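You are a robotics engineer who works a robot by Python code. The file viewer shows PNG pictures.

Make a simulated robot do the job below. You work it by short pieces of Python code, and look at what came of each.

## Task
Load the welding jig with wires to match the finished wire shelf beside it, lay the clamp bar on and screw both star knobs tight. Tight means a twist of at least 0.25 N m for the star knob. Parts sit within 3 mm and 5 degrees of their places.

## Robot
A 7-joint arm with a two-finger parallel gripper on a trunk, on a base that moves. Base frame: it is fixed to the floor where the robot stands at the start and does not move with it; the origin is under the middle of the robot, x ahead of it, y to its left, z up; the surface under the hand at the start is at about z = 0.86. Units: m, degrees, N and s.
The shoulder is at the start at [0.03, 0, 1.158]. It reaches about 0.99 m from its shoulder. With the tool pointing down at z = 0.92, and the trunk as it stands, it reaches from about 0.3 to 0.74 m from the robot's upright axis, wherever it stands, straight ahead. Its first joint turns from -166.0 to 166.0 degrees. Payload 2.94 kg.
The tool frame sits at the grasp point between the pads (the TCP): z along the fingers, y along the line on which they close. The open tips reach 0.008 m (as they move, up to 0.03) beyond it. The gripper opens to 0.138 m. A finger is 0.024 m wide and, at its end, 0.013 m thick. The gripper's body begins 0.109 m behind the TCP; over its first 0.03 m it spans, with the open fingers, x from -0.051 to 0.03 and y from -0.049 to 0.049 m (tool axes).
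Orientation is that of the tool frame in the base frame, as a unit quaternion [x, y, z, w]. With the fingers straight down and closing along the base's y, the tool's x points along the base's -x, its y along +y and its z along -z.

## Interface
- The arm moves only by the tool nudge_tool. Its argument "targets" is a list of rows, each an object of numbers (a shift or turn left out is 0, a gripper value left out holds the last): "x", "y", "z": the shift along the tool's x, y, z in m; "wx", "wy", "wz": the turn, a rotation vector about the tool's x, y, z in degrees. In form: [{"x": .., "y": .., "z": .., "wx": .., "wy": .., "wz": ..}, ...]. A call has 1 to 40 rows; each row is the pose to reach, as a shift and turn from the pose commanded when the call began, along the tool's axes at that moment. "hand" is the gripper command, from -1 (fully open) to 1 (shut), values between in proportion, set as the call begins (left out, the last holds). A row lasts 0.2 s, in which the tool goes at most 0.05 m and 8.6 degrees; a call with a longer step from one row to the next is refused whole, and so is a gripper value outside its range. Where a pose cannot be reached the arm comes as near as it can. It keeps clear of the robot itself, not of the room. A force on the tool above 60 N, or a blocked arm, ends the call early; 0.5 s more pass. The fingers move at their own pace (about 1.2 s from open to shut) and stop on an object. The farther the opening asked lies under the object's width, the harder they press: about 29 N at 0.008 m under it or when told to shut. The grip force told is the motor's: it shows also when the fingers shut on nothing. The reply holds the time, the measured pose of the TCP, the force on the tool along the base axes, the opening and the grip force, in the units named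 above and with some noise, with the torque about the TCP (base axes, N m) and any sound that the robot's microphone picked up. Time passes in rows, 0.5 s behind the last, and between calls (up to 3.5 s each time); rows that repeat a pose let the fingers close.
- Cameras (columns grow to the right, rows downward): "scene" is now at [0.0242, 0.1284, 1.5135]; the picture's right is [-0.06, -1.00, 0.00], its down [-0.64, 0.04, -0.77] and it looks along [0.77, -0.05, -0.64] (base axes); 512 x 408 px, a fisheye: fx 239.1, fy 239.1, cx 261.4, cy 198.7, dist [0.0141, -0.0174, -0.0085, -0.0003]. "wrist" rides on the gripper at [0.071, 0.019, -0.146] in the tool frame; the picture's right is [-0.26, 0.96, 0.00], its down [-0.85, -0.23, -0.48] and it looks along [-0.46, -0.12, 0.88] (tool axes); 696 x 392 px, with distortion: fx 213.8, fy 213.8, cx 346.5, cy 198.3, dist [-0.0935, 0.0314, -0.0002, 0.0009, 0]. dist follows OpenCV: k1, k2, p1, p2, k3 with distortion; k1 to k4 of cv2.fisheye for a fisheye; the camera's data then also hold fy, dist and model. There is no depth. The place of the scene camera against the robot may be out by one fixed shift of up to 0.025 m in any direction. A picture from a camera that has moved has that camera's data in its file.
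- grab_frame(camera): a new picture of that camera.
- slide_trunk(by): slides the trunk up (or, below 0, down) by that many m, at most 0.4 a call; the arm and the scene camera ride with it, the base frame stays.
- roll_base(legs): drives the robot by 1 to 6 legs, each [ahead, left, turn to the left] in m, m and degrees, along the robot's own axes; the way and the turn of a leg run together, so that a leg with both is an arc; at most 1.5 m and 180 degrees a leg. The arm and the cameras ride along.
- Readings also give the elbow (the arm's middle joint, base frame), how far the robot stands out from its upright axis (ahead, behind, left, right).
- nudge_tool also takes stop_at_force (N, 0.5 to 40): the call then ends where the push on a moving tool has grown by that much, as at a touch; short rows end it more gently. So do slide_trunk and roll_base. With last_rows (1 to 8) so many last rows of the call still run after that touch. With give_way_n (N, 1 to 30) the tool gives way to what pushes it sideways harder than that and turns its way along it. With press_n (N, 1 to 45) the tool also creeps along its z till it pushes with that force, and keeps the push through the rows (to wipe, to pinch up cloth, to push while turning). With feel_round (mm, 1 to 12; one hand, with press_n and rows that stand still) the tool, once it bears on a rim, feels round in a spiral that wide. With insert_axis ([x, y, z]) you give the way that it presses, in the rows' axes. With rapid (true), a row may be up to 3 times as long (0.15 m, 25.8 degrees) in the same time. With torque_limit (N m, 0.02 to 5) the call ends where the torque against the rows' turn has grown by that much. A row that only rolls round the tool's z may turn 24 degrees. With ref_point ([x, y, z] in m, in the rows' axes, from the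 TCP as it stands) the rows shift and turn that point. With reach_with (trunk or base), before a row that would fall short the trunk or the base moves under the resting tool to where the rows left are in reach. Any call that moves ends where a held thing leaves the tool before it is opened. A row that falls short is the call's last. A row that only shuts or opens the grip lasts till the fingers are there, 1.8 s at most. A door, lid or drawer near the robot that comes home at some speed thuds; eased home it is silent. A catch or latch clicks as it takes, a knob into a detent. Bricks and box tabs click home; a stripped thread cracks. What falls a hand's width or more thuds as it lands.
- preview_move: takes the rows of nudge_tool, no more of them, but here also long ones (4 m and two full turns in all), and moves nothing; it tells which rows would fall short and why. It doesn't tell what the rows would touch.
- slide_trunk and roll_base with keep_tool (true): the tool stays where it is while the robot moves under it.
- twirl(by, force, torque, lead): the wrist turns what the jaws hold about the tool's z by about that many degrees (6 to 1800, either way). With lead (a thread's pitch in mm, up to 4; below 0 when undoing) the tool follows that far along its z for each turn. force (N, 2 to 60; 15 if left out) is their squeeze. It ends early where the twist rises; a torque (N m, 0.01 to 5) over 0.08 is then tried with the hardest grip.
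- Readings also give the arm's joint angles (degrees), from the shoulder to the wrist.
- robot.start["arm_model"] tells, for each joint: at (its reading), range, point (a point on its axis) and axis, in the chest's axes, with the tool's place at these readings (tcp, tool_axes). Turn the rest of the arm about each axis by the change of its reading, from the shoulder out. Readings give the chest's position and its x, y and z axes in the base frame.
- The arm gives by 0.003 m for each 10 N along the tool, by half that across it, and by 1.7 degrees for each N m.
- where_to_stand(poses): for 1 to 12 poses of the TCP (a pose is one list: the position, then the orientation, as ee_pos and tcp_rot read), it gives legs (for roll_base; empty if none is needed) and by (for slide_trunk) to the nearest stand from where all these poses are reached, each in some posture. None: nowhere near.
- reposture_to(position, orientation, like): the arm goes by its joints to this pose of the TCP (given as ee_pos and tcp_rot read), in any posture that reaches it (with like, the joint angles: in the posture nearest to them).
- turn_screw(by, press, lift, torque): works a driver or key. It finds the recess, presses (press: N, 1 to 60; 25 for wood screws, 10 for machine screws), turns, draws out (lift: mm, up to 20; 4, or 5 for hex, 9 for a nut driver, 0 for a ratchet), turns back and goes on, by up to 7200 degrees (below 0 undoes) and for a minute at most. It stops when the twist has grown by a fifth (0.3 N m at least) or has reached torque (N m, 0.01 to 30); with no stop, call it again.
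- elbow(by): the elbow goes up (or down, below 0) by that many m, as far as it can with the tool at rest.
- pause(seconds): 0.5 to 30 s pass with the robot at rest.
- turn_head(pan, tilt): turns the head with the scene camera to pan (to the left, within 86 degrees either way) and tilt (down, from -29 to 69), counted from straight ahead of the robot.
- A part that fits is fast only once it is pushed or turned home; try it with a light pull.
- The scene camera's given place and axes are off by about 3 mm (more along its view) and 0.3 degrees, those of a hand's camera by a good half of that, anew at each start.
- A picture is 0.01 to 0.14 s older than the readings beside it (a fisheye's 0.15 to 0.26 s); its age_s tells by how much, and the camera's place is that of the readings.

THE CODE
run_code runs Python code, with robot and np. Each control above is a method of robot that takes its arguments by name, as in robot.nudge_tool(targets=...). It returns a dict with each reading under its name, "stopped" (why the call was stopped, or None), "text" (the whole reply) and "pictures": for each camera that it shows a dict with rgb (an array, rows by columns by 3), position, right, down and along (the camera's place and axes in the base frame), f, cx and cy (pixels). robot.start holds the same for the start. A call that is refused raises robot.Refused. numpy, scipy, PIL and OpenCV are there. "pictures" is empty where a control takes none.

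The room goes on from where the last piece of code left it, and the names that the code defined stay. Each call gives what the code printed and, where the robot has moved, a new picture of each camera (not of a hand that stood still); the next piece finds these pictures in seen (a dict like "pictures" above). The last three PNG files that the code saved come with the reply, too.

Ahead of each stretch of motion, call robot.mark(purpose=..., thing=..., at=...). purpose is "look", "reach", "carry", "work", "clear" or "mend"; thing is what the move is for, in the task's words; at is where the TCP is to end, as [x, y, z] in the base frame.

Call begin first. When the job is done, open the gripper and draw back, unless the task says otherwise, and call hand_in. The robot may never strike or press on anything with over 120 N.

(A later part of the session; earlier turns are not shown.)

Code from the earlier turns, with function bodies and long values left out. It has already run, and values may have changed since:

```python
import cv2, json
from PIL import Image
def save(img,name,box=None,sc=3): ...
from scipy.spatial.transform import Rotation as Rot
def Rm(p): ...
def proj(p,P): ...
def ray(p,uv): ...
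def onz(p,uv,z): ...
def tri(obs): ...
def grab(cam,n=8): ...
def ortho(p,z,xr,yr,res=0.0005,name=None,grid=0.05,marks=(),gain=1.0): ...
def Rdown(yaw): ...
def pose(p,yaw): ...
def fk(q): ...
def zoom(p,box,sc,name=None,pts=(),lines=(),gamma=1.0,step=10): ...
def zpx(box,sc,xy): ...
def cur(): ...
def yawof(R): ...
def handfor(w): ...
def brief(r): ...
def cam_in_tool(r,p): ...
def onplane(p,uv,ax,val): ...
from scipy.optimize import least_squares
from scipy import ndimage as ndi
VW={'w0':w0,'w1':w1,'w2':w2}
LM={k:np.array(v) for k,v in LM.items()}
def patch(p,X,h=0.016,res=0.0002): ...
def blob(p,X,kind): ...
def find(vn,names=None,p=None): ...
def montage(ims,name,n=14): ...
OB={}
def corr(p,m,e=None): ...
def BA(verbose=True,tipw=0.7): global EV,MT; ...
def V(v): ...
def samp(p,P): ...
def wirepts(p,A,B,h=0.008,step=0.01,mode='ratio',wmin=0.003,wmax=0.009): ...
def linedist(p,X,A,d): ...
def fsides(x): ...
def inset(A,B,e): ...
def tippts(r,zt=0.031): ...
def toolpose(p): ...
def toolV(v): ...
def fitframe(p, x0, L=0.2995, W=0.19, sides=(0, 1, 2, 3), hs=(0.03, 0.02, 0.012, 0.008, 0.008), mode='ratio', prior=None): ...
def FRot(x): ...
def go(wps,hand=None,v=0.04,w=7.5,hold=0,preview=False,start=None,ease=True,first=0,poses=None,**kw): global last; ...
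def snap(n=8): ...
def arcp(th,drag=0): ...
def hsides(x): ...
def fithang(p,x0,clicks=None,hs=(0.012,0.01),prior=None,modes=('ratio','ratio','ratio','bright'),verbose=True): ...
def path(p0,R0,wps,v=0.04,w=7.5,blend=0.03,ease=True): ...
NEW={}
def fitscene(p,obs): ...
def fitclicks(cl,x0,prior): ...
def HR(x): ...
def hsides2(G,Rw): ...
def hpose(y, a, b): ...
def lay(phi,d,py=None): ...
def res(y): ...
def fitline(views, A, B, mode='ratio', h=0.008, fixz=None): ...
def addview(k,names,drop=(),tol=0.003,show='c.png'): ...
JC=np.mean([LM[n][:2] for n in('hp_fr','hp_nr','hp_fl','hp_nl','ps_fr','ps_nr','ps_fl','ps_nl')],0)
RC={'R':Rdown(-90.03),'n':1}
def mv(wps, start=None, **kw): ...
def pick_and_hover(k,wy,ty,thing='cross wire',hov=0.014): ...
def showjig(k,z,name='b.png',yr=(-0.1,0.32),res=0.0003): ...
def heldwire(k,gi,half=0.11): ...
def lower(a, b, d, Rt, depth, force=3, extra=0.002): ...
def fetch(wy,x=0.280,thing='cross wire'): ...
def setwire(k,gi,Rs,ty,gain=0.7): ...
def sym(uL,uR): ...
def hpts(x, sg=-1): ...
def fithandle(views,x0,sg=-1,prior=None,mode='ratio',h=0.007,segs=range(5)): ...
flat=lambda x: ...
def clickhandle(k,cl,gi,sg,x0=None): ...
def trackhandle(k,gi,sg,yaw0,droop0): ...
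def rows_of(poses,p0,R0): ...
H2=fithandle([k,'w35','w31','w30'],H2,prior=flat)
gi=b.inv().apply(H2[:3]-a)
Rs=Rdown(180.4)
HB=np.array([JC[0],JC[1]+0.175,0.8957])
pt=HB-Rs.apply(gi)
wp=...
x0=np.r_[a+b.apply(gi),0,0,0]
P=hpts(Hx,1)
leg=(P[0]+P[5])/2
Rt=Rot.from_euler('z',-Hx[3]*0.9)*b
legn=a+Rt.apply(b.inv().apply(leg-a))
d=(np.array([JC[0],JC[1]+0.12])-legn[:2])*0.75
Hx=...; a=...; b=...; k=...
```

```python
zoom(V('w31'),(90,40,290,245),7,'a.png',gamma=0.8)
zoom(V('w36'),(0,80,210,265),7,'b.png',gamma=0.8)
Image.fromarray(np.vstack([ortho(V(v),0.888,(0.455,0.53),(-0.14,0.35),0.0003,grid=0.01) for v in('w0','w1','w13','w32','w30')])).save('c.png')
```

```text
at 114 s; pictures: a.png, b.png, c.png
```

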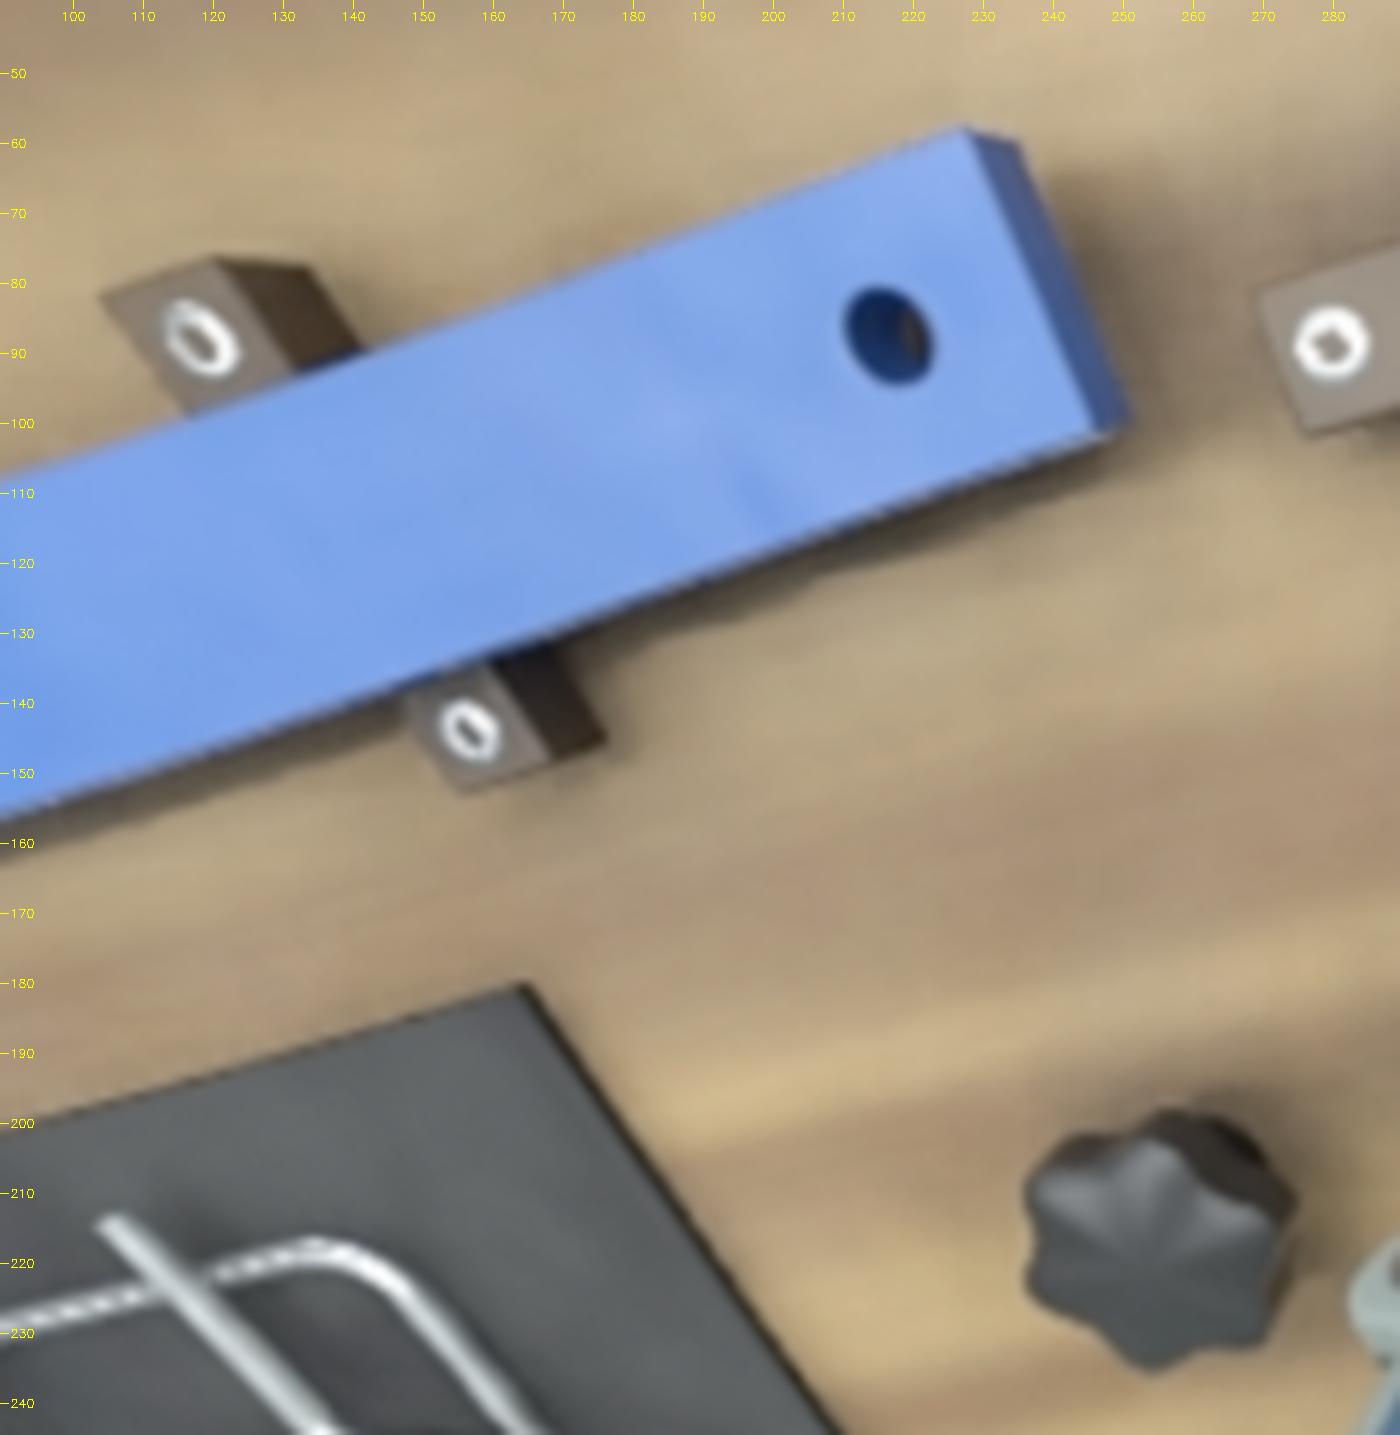

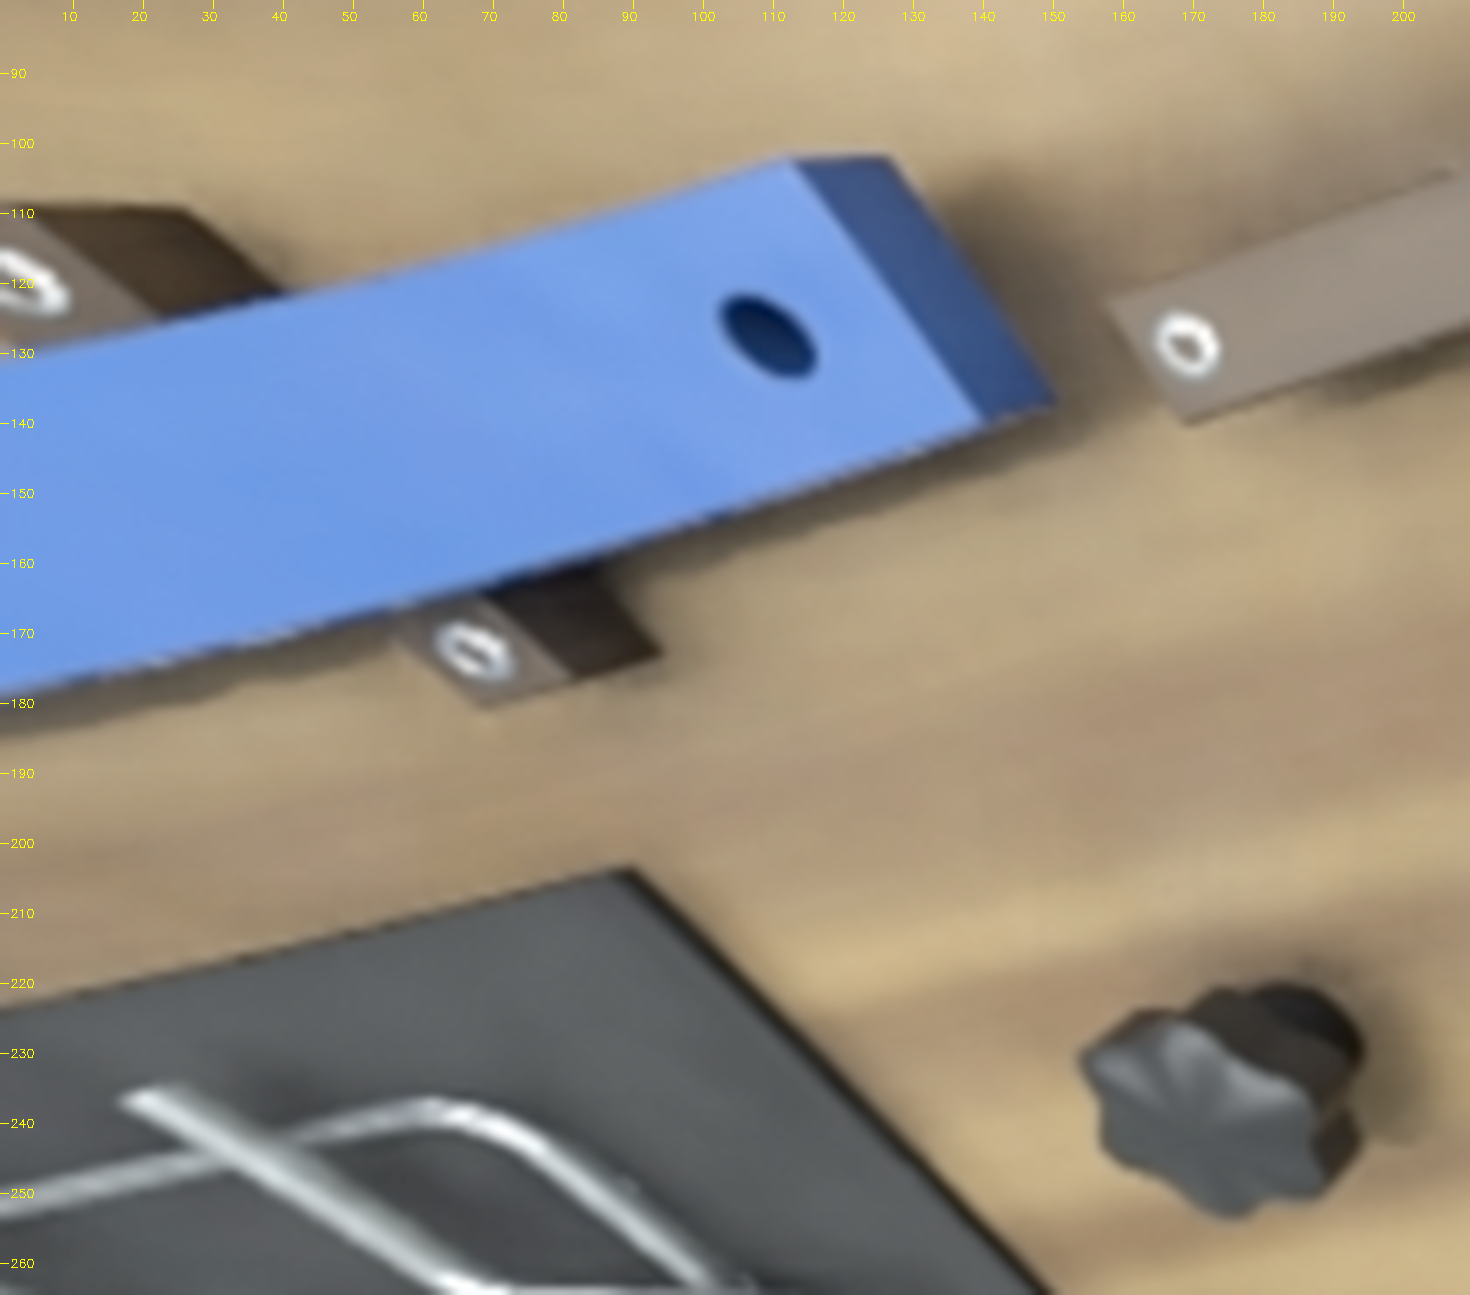

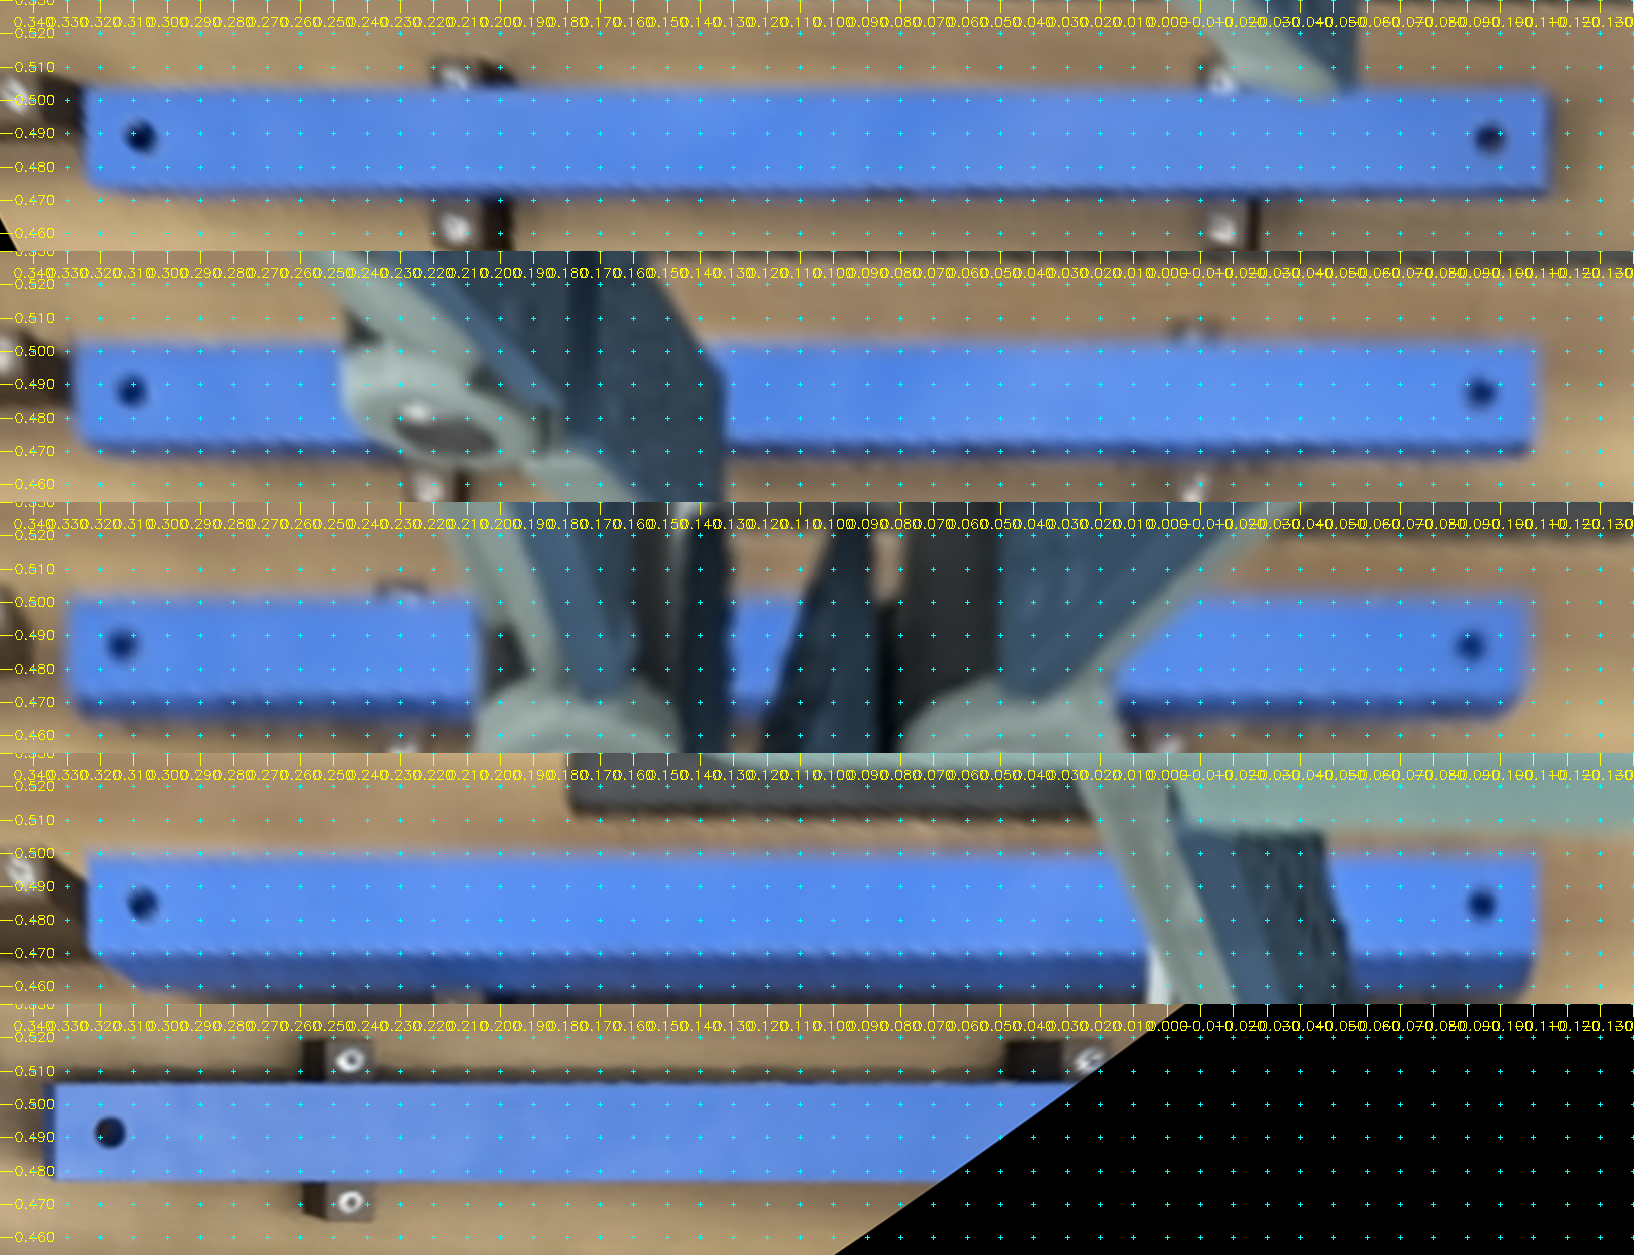

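```python
def hole(p,X,h=0.012):
    im,Xx,Y=patch(p,X,h); g=im[...,2].astype(float); rr=np.hypot(Xx-X[0],Y-X[1])
    hi=np.percentile(g[rr<0.011],75); lo=np.percentile(g[rr<0.007],10); m=ndi.binary_fill_holes((g<(hi+lo)/2)&(rr<0.0115))
    lab,n=ndi.label(m); m=lab==(np.argmax([((lab==i+1)&(rr<0.006)).sum() for i in range(n)])+1)
    return proj(p,np.array([Xx[m].mean(),Y[m].mean(),X[2]])),2*np.sqrt(m.sum()/np.pi)*0.2
for nm,X,vs in (('bhl',np.array([0.491,0.3135,0.883]),['w0','w1','w13','w32','w30','w31','w35','w36','w21']),('bhr',np.array([0.491,-0.0965,0.883]),['w0','w1','w13','w32','w9','w18','w19'])):
    ob=[(V(v),hole(V(v),X)) for v in vs]; X,e_=tri([(p,u[0]) for p,u in ob]); print(nm,np.round(X,4),[np.abs(q).max() for q in e_],[round(u[1],1) for p,u in ob]); globals()[nm]=X
b31=(90,40);b36=(0,80)
for nm,u1,u2 in (('top near',(965,127),(790,158)),('top far',(1097,432),(988,425)),('bot near',(1020,143),(890,155)),('bot far',(1136,422),(1060,402)),('rail screw far',(470,731),(474,652)),('knob top',(1160,1262),(1200,1120)),('lobe',(1155,1374),(1232,1220))):
    X,e_=tri([(V('w31'),zpx(b31,7,u1)),(V('w36'),zpx(b36,7,u2))]); print(nm,np.round(X,4),e_)
Image.fromarray(np.hstack([ortho(V(v),0.885,(0.555,0.635),(0.25,0.33),0.0002,grid=0.01,gain=1.4) for v in('w30','w31','w35','w36')])).save('a.png')
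Image.fromarray(np.hstack([zoom(V(v),(int(u[0])-22,int(u[1])-22,int(u[0])+22,int(u[1])+22),9,gamma=0.7) for v,u in ((v,proj(V(v),X)) for v,X in (('w32',[0.6,0.29,0.875]),('w34',[0.6,0.29,0.875]),('w9',[0.765,-0.34,0.875]),('w0',[0.765,-0.34,0.875])))])).save('b.png')
Image.fromarray(np.hstack([zoom(V(v),(int(u[0])-35,int(u[1])-35,int(u[0])+35,int(u[1])+35),6) for v,u in ((v,proj(V(v),X)) for v,X in (('w15',[0.29,0.3166,0.91]),('w17',[0.29,0.3166,0.91]),('w27',[0.29,0.3166,0.91]),('w26',[0.29,0.3166,0.91])))])).save('c.png')
```

```text
bhl [0.4909 0.315  0.8825] [np.float64(0.34), np.float64(0.12), np.float64(0.06), np.float64(0.37), np.float64(0.29), np.float64(0.34), np.float64(0.16), np.float64(0.17), np.float64(0.19)] [np.float64(8.7), np.float64(8.8), np.float64(9.1), np.float64(8.8), np.float64(9.2), np.float64(9.2), np.float64(8.9), np.float64(9.0), np.float64(8.8)]
bhr [ 0.4897 -0.0958  0.8831] [np.float64(0.19), np.float64(0.17), np.float64(0.42), np.float64(0.22), np.float64(0.34), np.float64(2.2), np.float64(1.18)] [np.float64(8.8), np.float64(8.9), np.float64(8.9), np.float64(8.6), np.float64(8.8), np.float64(16.1), np.float64(8.4)]
top near [0.4764 0.332  0.8822] [array([-0.03, -0.04]), array([0.06, 0.04])]
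top far [0.5062 0.3321 0.8821] [array([0.05, 0.12]), array([-0.06, -0.1 ])]
bot near [0.4767 0.3322 0.8712] [array([-0.14, -0.26]), array([0.23, 0.23])]
bot far [0.5059 0.3322 0.8713] [array([0.02, 0.07]), array([-0.02, -0.06])]
rail screw far [0.5131 0.2321 0.871 ] [array([-0.03, -0.05]), array([0.09, 0.05])]
knob top [0.6018 0.2939 0.8865] [array([-0.16, -0.7 ]), array([0.17, 0.63])]
lobe [0.6217 0.2815 0.8832] [array([-0.05, -0.2 ]), array([0.06, 0.18])]
at 114 s; pictures: a.png, b.png, c.png
```

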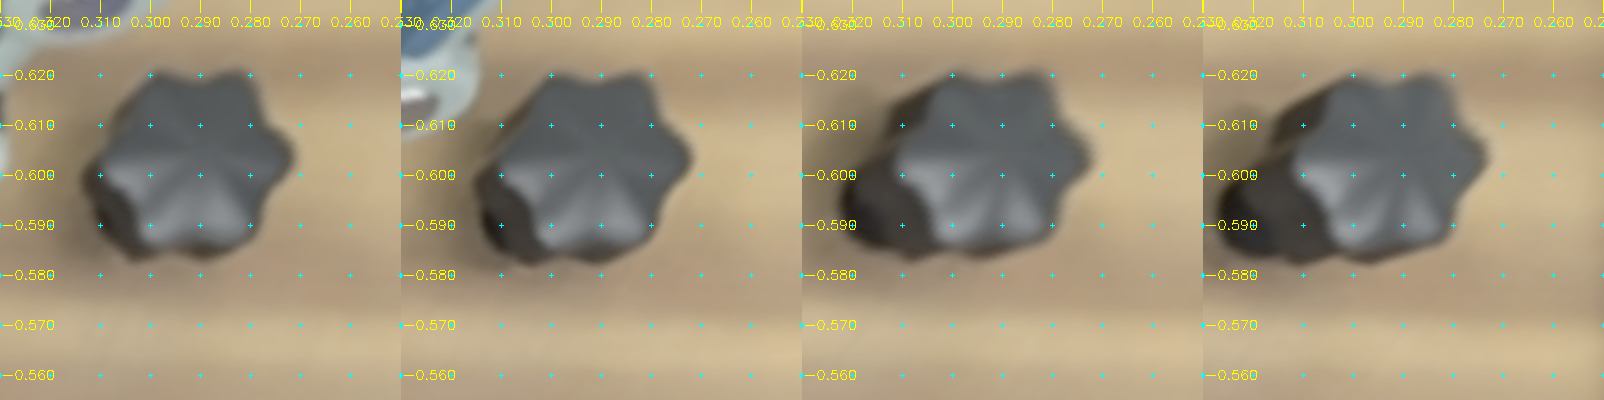

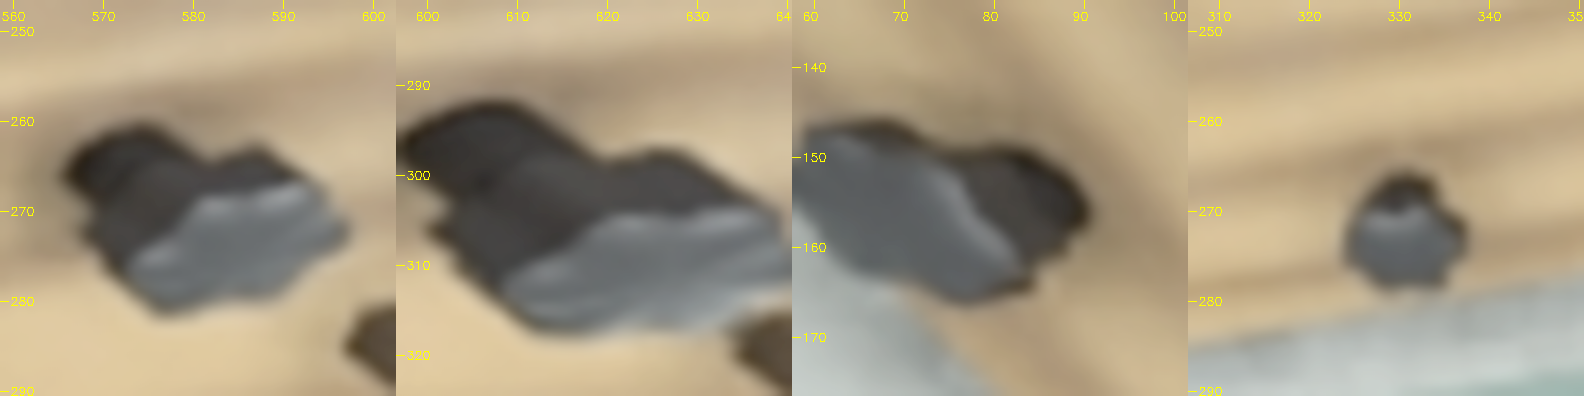

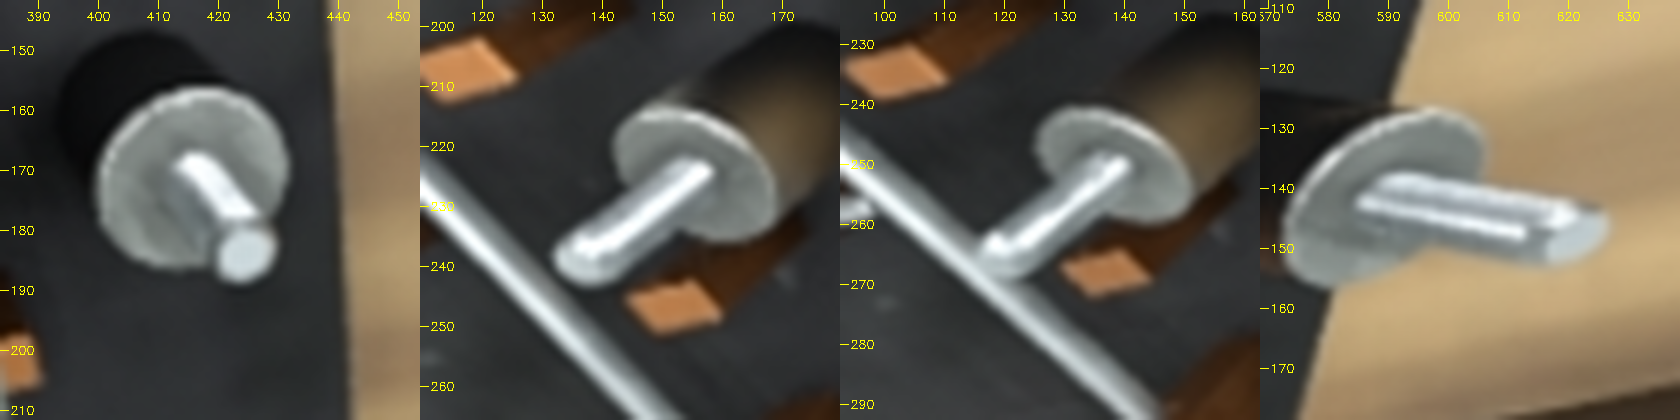

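```python
for nm,X,vs in (('bhr',np.array([0.491,-0.0965,0.883]),['w0','w1','w13','w32','w9']),):
    X,e_=tri([(V(v),hole(V(v),X)[0]) for v in vs]); bhr=X; print(X,e_)
BC=(bhl+bhr)/2; byaw=np.degrees(np.arctan2(-(bhl-bhr)[0],(bhl-bhr)[1])); print(BC,byaw)
a=(cur()[0]+toolV(k)[0])/2; R0=RC['R']
robot.mark(purpose="reach",thing="clamp bar",at=[float(BC[0]),float(BC[1]),0.904])
wp=[(a+[0,0,0.042],R0),(a+[0.025,-0.02,0.07],Rdown(168)),((0.475,0.125,0.985),Rdown(96)),((BC[0],BC[1],0.958),Rdown(90+byaw))]
mv(wp,start=a,hand=handfor(0.0090),first=2,v=0.03,hold=1,ease=1.8)
k=snap()
LM['bs_lf']=np.array([0.5131,0.2321,0.871]);LM['bs_ln']=np.array([0.4695,0.2321,0.871]);LM['bs_rf']=np.array([0.5125,-0.0125,0.871]);LM['bs_rn']=np.array([0.469,-0.0125,0.871])
al=[]
for v in ('w30','w31','w35','w0','w18','w19','w9',k):
    NEW[v+'c'],ims=find(v,['bs_lf','bs_ln','bs_rf','bs_rn']+(['ps_fl','hp_fl','ps_nl','hp_nl','ps_fr','hs_1'] if v==k else []),V(v)); al+=ims
montage(al,'c.png',12); print(k,toolV(k)[0])
ortho(V(k),0.8825,(0.25,0.62),(-0.12,0.38),0.0003,'b.png',grid=0.02)
```

```text
[ 0.49049463 -0.09560286  0.88256896] [array([0.14, 0.13]), array([0.04, 0.15]), array([-0.12, -0.07]), array([-0.02, -0.14]), array([ 0.1 , -0.05])]
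[0.49069642 0.10969082 0.88253915] -0.05631666625037752
t 118.4 pos [0.4914, 0.1087, 0.9559] yaw 90.00 z [ 0.      0.0028 -1.    ] F [0.3, 0.7, 0.2] T [0.0, -0.01, -0.04] w 0.0079 g 0.1 q [12.7, 37.5, 5.5, 92.1, -4.1, 50.6, -95.9] stopped None
  >> joints allow a turn about the tool's z of: [310.0, -110.0]
w39 [0.49230245 0.10841038 0.95698958]
at 118 s; pictures: scene, wrist, c.png, b.png
```

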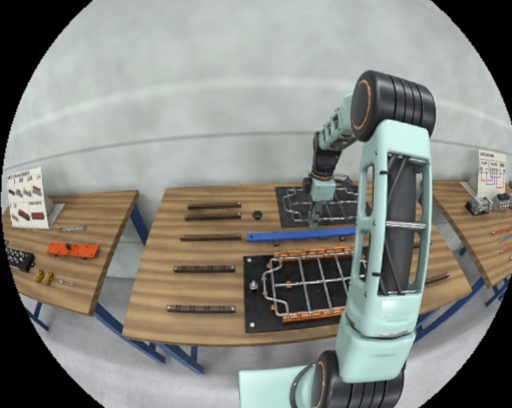

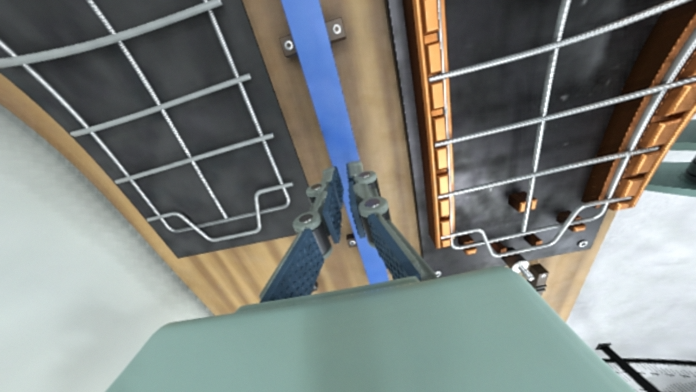

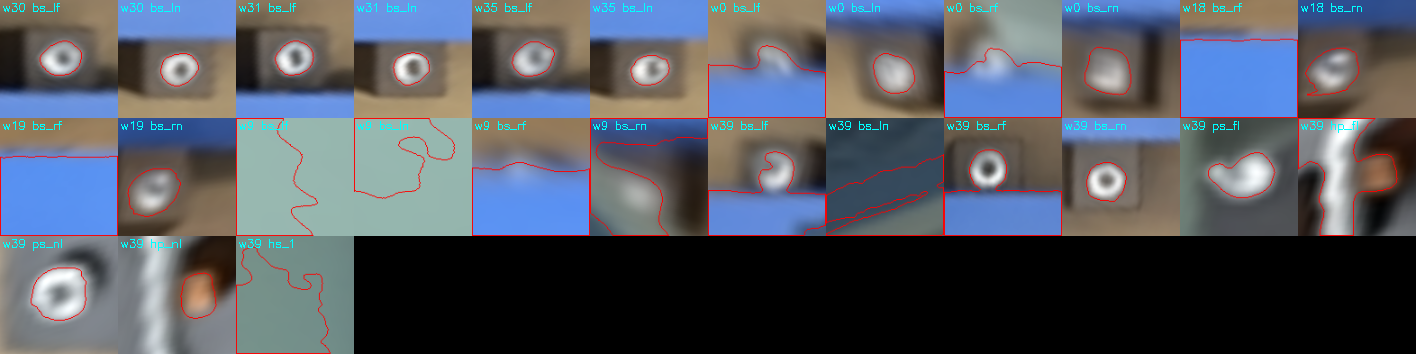

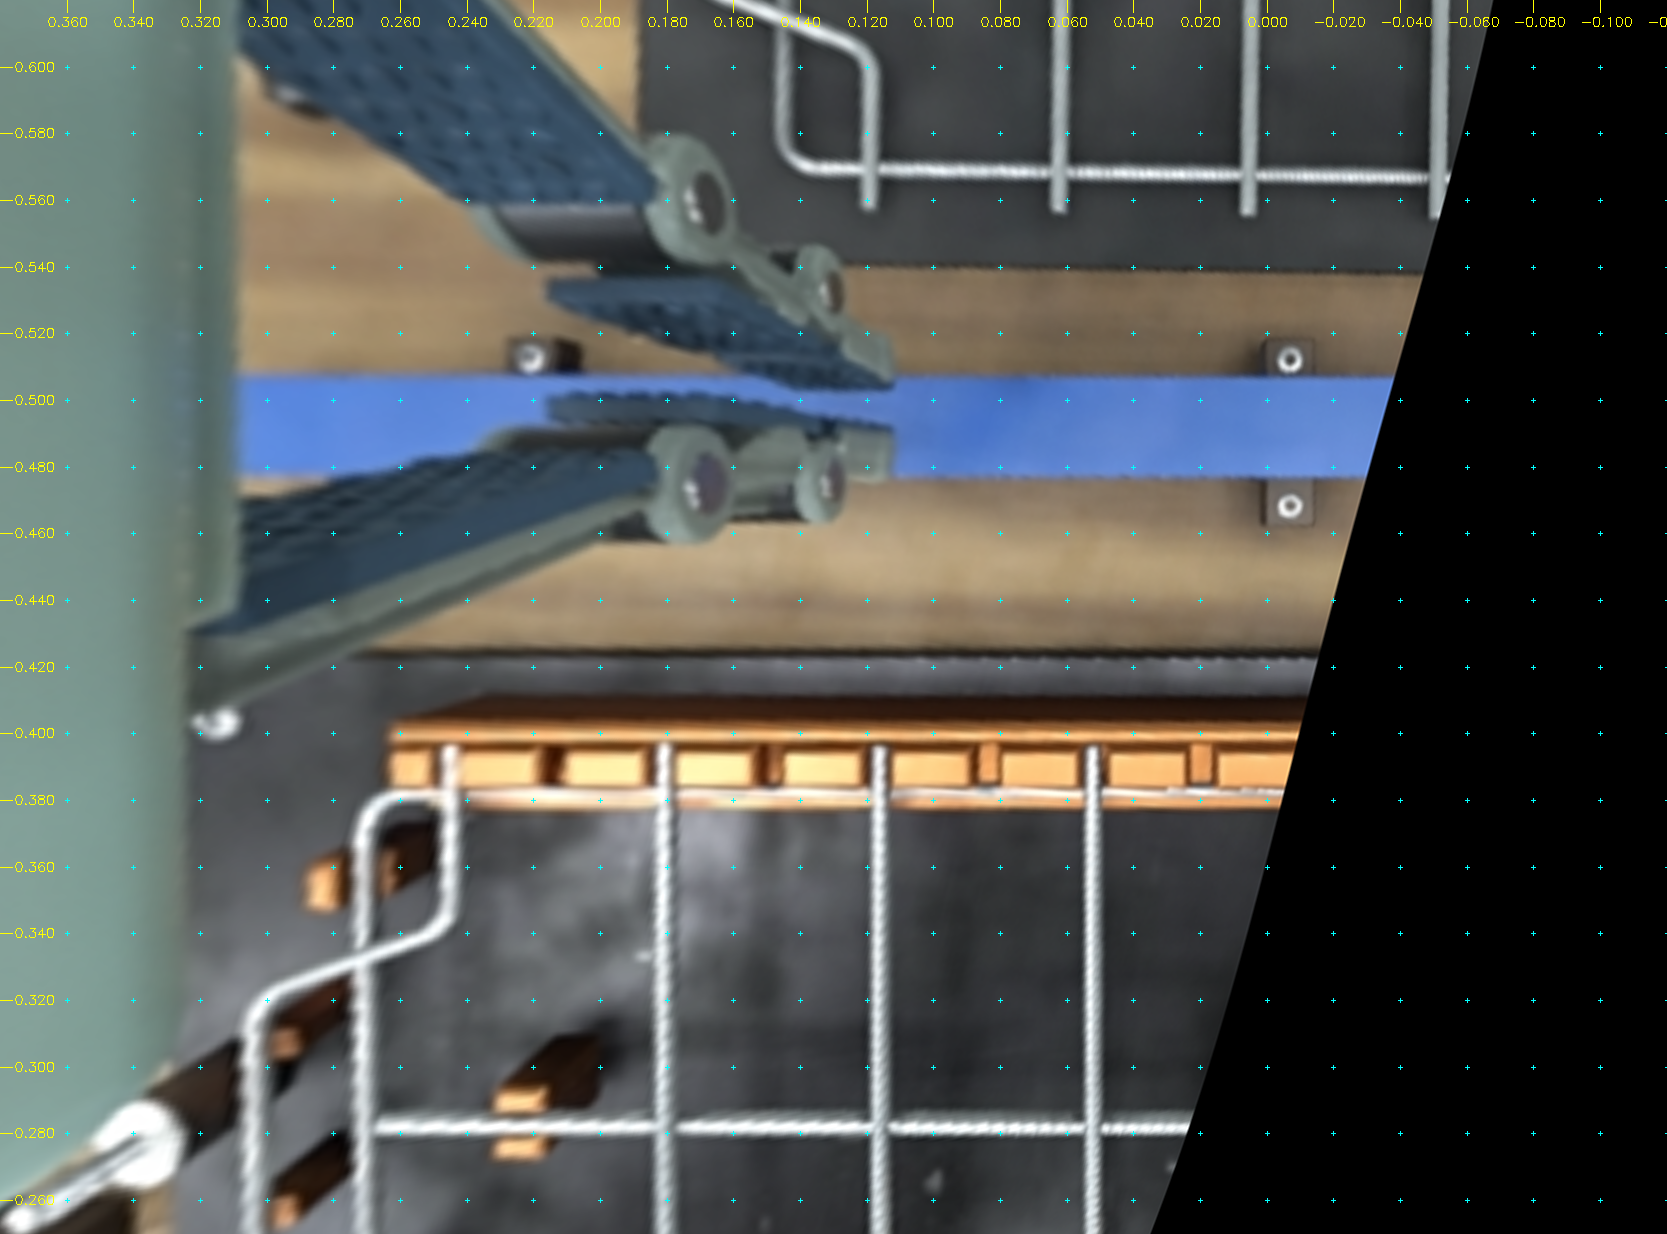

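```python
for v,ns in {'w30':['bs_lf','bs_ln'],'w31':['bs_lf','bs_ln'],'w35':['bs_lf','bs_ln'],'w0':['bs_ln','bs_rn'],'w18':['bs_rn'],'w19':['bs_rn'],'w39':['bs_rf','bs_rn','ps_nl']}.items():
    OB.setdefault(v,{}).update({n:NEW[v+'c'][n] for n in ns})
BA(False)
# wire lines of the loaded jig, measured in the well-fixed views
LN={'c1':[np.array([0.205,0.0516,0.8957]),np.array([0.375,0.0516,0.8957])],'c2':[np.array([0.205,0.1116,0.8957]),np.array([0.375,0.1116,0.8957])],'c3':[np.array([0.205,0.1716,0.8957]),np.array([0.375,0.1716,0.8957])],
    'sp':[np.array([0.2904,-0.03,0.8905]),np.array([0.2904,0.25,0.8905])],'fn':[np.array([0.1956,-0.02,0.8905]),np.array([0.1956,0.24,0.8905])],'ff':[np.array([0.3855,-0.02,0.8905]),np.array([0.3855,0.24,0.8905])],
    'fl':[np.array([0.21,0.2612,0.8905]),np.array([0.37,0.2612,0.8905])],'fr':[np.array([0.21,-0.0388,0.8905]),np.array([0.37,-0.0388,0.8905])]}
def lineobs(p,names): 
    D={n:np.array([q[0] for q in wirepts(p,*LN[n],h=0.0065,mode='bright',step=0.007,wmin=0.0035,wmax=0.007)]) for n in names}
    return {n:q for n,q in D.items() if len(q)>=3}
for n in LN:
    A,B=LN[n]; ax=1 if abs(B[0]-A[0])>0.1 else 0
    D=[(V(v),lineobs(V(v),[n]).get(n)) for v in ('w29','w32','w33','w34','w37','w38')+(('w26','w28') if n!='c3' else ())]; D=[d for d in D if d[1] is not None]
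    def ends(x):
        a_,b_=A.copy(),B.copy(); a_[ax]=x[0];b_[ax]=x[1];a_[2]=b_[2]=x[2]; return a_,b_
    s=least_squares(lambda x:np.concatenate([linedist(p,q,ends(x)[0],ends(x)[1]-ends(x)[0])*1e3 for p,q in D]+[[(x[2]-A[2])/0.001]]),[A[ax],B[ax],A[2]],loss='soft_l1',f_scale=0.2,x_scale=0.001)
    LN[n]=list(ends(s.x)); print(n,np.round(s.x,4),len(s.fun),np.median(np.abs(s.fun)).round(2))
def linefix(k,names=None):
    e=EV.get(k,np.zeros(6)).copy()
    for it in range(2):
        p=corr(VW[k],MT,e); D={n:proj(p,q) for n,q in lineobs(p,names or list(LN)).items()}
        def res(e):
            p=corr(VW[k],MT,e); o=[e[:3]/0.0007,e[3:]/0.001]
            o+=[linedist(p,p['position']+ray(p,uv),LN[n][0],LN[n][1]-LN[n][0])/0.0003/np.sqrt(max(1,len(uv)/3)) for n,uv in D.items()]
            o+=[(proj(p,LM[n])-u)/0.3 for n,u in OB.get(k,{}).items()]
            return np.concatenate(o)
        s=least_squares(res,e,loss='soft_l1',f_scale=0.7,x_scale=0.001); e=s.x
    EV[k]=e; p=V(k); a,b=toolV(k)
    print(k,{n:(len(uv),round(float(np.median(linedist(p,p['position']+ray(p,uv),LN[n][0],LN[n][1]-LN[n][0]))*1e3),2)) for n,uv in D.items()},'tool',np.round(a,4),'yaw %.2f'%yawof(b),np.round(b.as_matrix()[:,2],4)); return a,b
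a,b=linefix('w39')
bhl,_=tri([(V(v),hole(V(v),bhl)[0]) for v in ['w0','w1','w13','w32','w30','w31','w35','w36','w21']]); bhr,_=tri([(V(v),hole(V(v),bhr)[0]) for v in ['w0','w1','w13','w32','w9']])
BC=(bhl+bhr)/2; print(bhl,bhr,BC)
Rt=Rdown(89.95); RC['R']=Rt*b.inv()*RC['R']
go([((BC[0],BC[1],0.932),Rt),((BC[0],BC[1],0.9040),Rt)],start=(a,b),hand=handfor(0.046),v=0.012,hold=1)
k=snap()
nw,ims=find(k,['bs_rf','bs_rn','ps_nl'],V(k)); montage(ims,'c.png',6); OB[k]={n:u for n,u in nw.items() if n=='bs_rn'}
a,b=linefix(k)
print('bar centre in tool',b.inv().apply(BC-a))
ortho(V(k),0.8825,(0.25,0.62),(-0.06,0.3),0.0003,'b.png',grid=0.02)
```

```text
c1 [0.0521 0.0519 0.897 ] 150 0.17
c2 [0.1122 0.1113 0.897 ] 123 0.19
c3 [0.1725 0.1716 0.8969] 86 0.16
sp [0.2894 0.2898 0.8922] 261 0.16
fn [0.1953 0.1943 0.8913] 106 0.12
ff [0.3853 0.3845 0.8929] 178 0.14
fl [0.2609 0.2609 0.8918] 88 0.08
fr [-0.0397 -0.0389  0.8921] 96 0.14
w39 {'c1': (20, 0.05), 'c2': (25, 0.06), 'c3': (18, 0.24), 'sp': (19, 0.33), 'ff': (24, -0.08), 'fl': (13, -0.47)} tool [0.4919 0.1089 0.9569] yaw 90.05 [ 0.0016  0.002  -1.    ]
[0.49099087 0.31500114 0.88242405] [ 0.49060607 -0.09561846  0.8824369 ] [0.49079847 0.10969134 0.88243048]
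t 120.1 pos [0.4909, 0.1116, 0.9047] yaw 90.32 z [ 0.0014  0.0014 -1.    ] F [0.4, 1.3, -0.3] T [0.01, -0.02, 0.0] w 0.046 g 0.1 q [12.4, 42.3, 5.3, 93.5, -4.9, 44.4, -95.2] stopped None
  >> joints allow a turn about the tool's z of: [310.0, -110.0]
w40 {'c1': (12, 0.04), 'c2': (17, 0.03), 'c3': (15, 0.07), 'sp': (9, 0.04), 'ff': (8, -0.5), 'fl': (3, 0.06)} tool [0.49   0.1095 0.9041] yaw 89.78 [-1.0e-04  1.1e-03 -1.0e+00]
bar centre in tool [-0.0001642  -0.00084107  0.02165606]
at 120 s; pictures: scene, wrist, c.png, b.png
```

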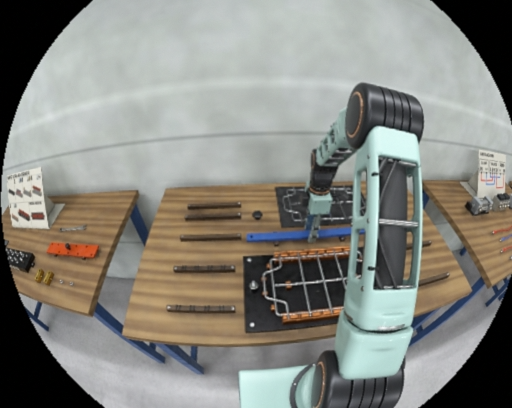

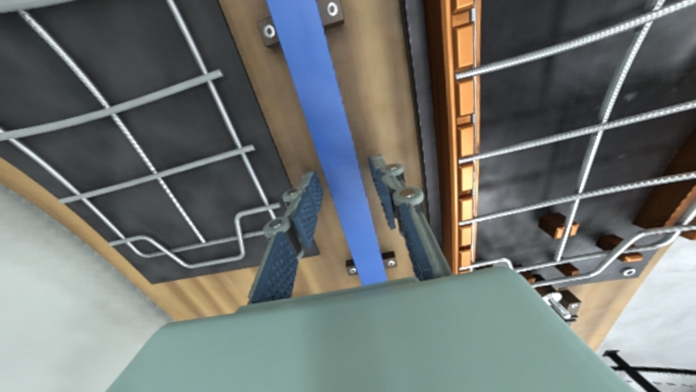

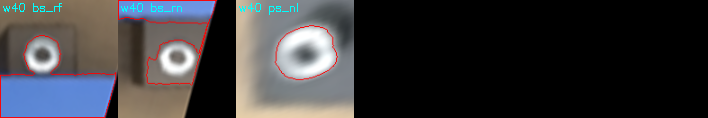

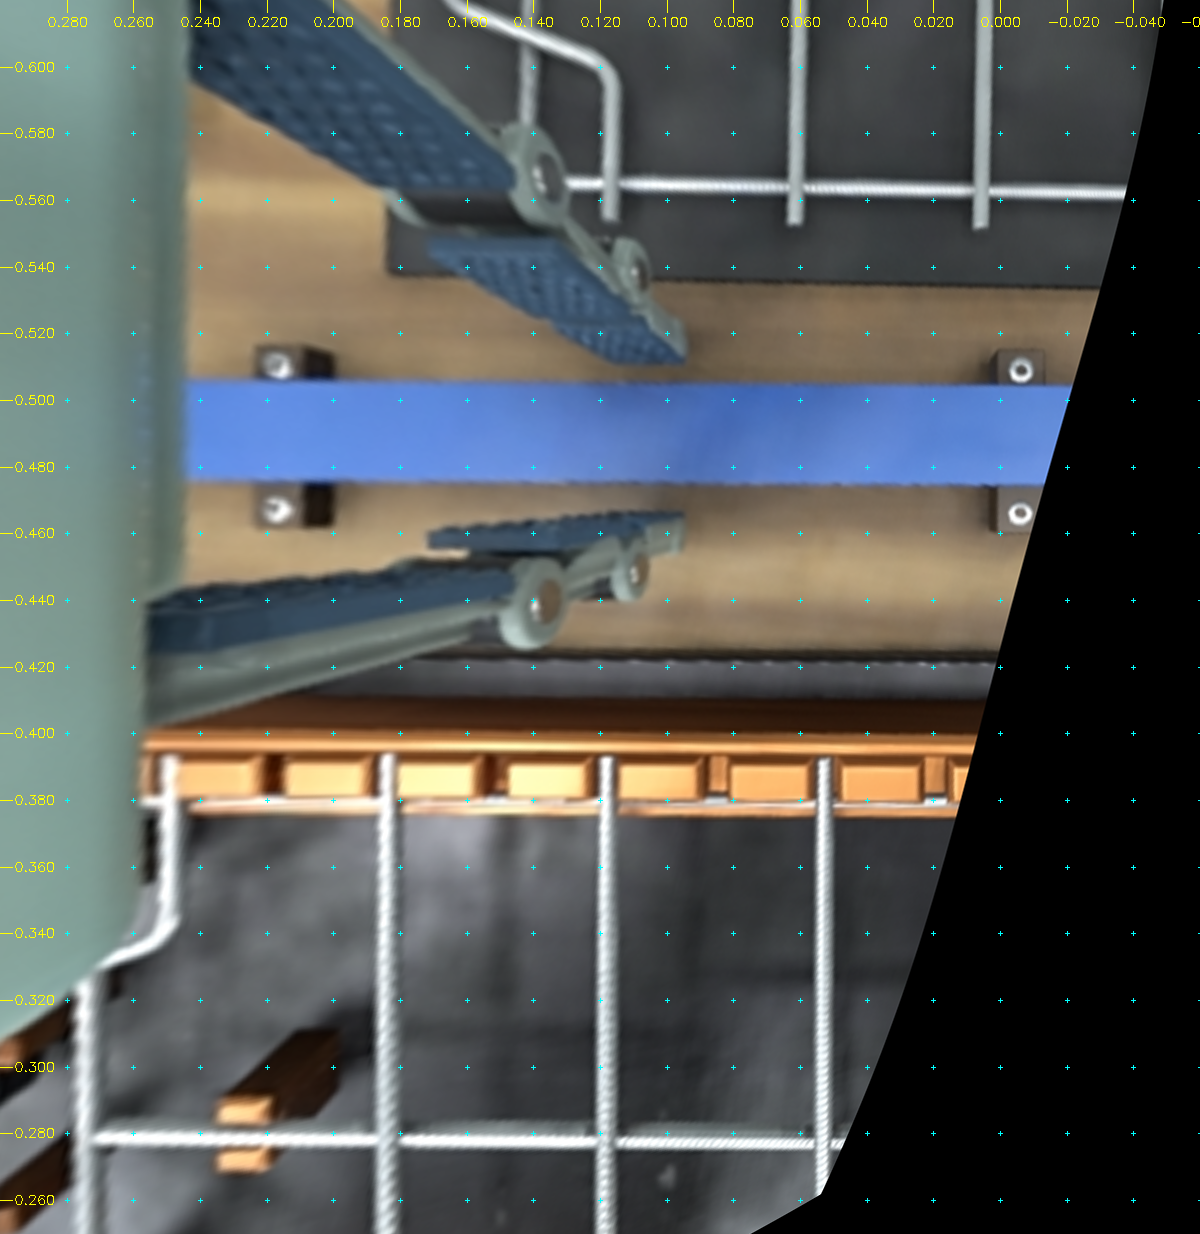

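```python
def blob(p,X,kind):
    h=0.02 if kind=='sh' else 0.013
    im,Xx,Y=patch(p,X,h); f=im.astype(float)
    g=f[...,0]-0.3*f[...,2] if kind=='hp' else f[...,2]
    rr=np.hypot(Xx-X[0],Y-X[1]); R0={'sh':0.012,'hp':0.005}.get(kind,0.005)
    if kind=='bs':
        g=f.min(-1); hi=np.percentile(g[rr<0.005],80); lo=np.percentile(g[(rr>0.005)&(rr<0.007)],50); m=ndi.binary_fill_holes((g>lo+0.5*(hi-lo))&(rr<0.007))
    else:
        hi=np.percentile(g[rr<R0],60); lo=np.percentile(g[rr>h*0.8],40); m=ndi.binary_fill_holes(g>lo+0.5*(hi-lo))
    lab,nl=ndi.label(m)
    if nl==0: return None,im
    k=np.argmax([((lab==i+1)&(rr<R0)).sum() for i in range(nl)])+1; m=lab==k
    if kind=='bs':
        pts=np.argwhere(m)[:,::-1].astype(np.int32); mm=np.zeros(m.shape,np.uint8); cv2.fillConvexPoly(mm,cv2.convexHull(pts),1); m=mm>0
    c=np.array([Xx[m].mean(),Y[m].mean(),X[2]]); im=im.copy(); im[m^ndi.binary_erosion(m)]=(255,0,0)
    return proj(p,c),im
EV.pop('w40'); al=[]
for v,ns in {'w30':['bs_lf','bs_ln','bs_rf'],'w31':['bs_lf','bs_ln'],'w35':['bs_lf','bs_ln'],'w0':['bs_ln','bs_rn'],'w18':['bs_rn'],'w19':['bs_rn'],'w39':['bs_rf','bs_rn','bs_lf'],'w40':['bs_lf','bs_ln','bs_rf','bs_rn'],'w21':['bs_ln'],'w13':['bs_ln'],'w10':['bs_ln']}.items():
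    nw,ims=find(v,ns,V(v)); al+=ims; OB.setdefault(v,{}).update(nw)
nw,ims=find('w40',['ps_nl'],V('w40')); OB['w40'].update(nw); al+=ims
montage(al,'c.png',12); BA(False)
for n in('bs_lf','bs_ln','bs_rf','bs_rn'): print(n,np.round(LM[n],4),{v:np.round(proj(V(v),LM[n])-OB[v][n],1).tolist() for v in OB if n in OB[v]})
bhl,_=tri([(V(v),hole(V(v),bhl)[0]) for v in ['w0','w1','w13','w32','w30','w31','w35','w36','w21']]); bhr,_=tri([(V(v),hole(V(v),bhr)[0]) for v in ['w0','w1','w13','w32','w9']])
BC=(bhl+bhr)/2; print(bhl,bhr,BC)
a,b=toolV('w40'); print(a,yawof(b),b.as_matrix()[:,2],'bar centre in tool',b.inv().apply(BC-a))
def baredges(k,C,ys):
    p=V(k); out=[]
    for y in ys:
        t=np.linspace(-0.022,0.022,177); P=np.array([[ [C[0]+u,y+dy,C[2]] for u in t] for dy in np.linspace(-0.003,0.003,7)])
        f=samp(p,P).mean(0); g=f[:,2]-f[:,0]; mid=np.median(g[70:107])
        if mid<60: continue
        e=[]
        for sl in (slice(88,None,-1),slice(88,None)):
            gg=g[sl];tt=t[sl]; lo=gg[-8:].mean(); th=(gg[30:50].mean()+lo)/2; i=np.argmax(gg<th); e.append(np.interp(th,[gg[i],gg[i-1]],[tt[i],tt[i-1]]))
        out.append((y,C[0]+e[0],C[0]+e[1]))
    return np.array(out)
E_=baredges('w40',BC,np.r_[np.arange(-0.005,0.09,0.012),np.arange(0.15,0.24,0.012)]); print(np.round(E_,4))
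```

```text
bs_lf [0.5135 0.2307 0.8699] {'w30': [-0.0, 0.1], 'w31': [-0.0, 0.1], 'w35': [0.1, 0.0], 'w39': [0.2, -0.1], 'w40': [0.1, 0.1]}
bs_ln [0.4672 0.2308 0.8697] {'w0': [-0.2, 0.2], 'w10': [0.0, 0.5], 'w13': [-0.0, 0.5], 'w21': [0.2, -0.7], 'w30': [0.1, -0.1], 'w31': [-0.2, 0.0], 'w35': [0.1, 0.0], 'w40': [0.1, 0.1]}
bs_rf [ 0.5143 -0.01    0.8663] {'w39': [-0.0, 0.0], 'w40': [0.0, -0.0]}
bs_rn [ 0.4672 -0.0091  0.8689] {'w0': [0.1, 0.5], 'w18': [-0.1, 0.0], 'w19': [0.0, -0.1], 'w39': [0.2, 0.0], 'w40': [-0.1, -0.1]}
[0.49112075 0.314924   0.88225913] [ 0.49065179 -0.09565673  0.88238015] [0.49088627 0.10963364 0.88231964]
[0.49088613 0.11006915 0.90412337] 90.07725614629378 [ 0.00103153  0.00170163 -0.99999802] bar centre in tool [4.72588685e-04 2.29846377e-05 2.18029479e-02]
[[-0.005   0.4761  0.5061]
 [ 0.007   0.4759  0.5063]
 [ 0.019   0.476   0.5063]
 [ 0.031   0.476   0.5062]
 [ 0.043   0.476   0.5063]
 [ 0.055   0.476   0.5063]
 [ 0.067   0.476   0.5062]
 [ 0.079   0.476   0.5063]
 [ 0.15    0.4762  0.5064]
 [ 0.162   0.4762  0.5064]
 [ 0.174   0.4761  0.5065]
 [ 0.186   0.4762  0.5065]
 [ 0.198   0.4763  0.5066]
 [ 0.21    0.476   0.5068]
 [ 0.222   0.4761  0.5066]
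 [ 0.234   0.4762  0.5066]]
at 120 s; pictures: c.png
```

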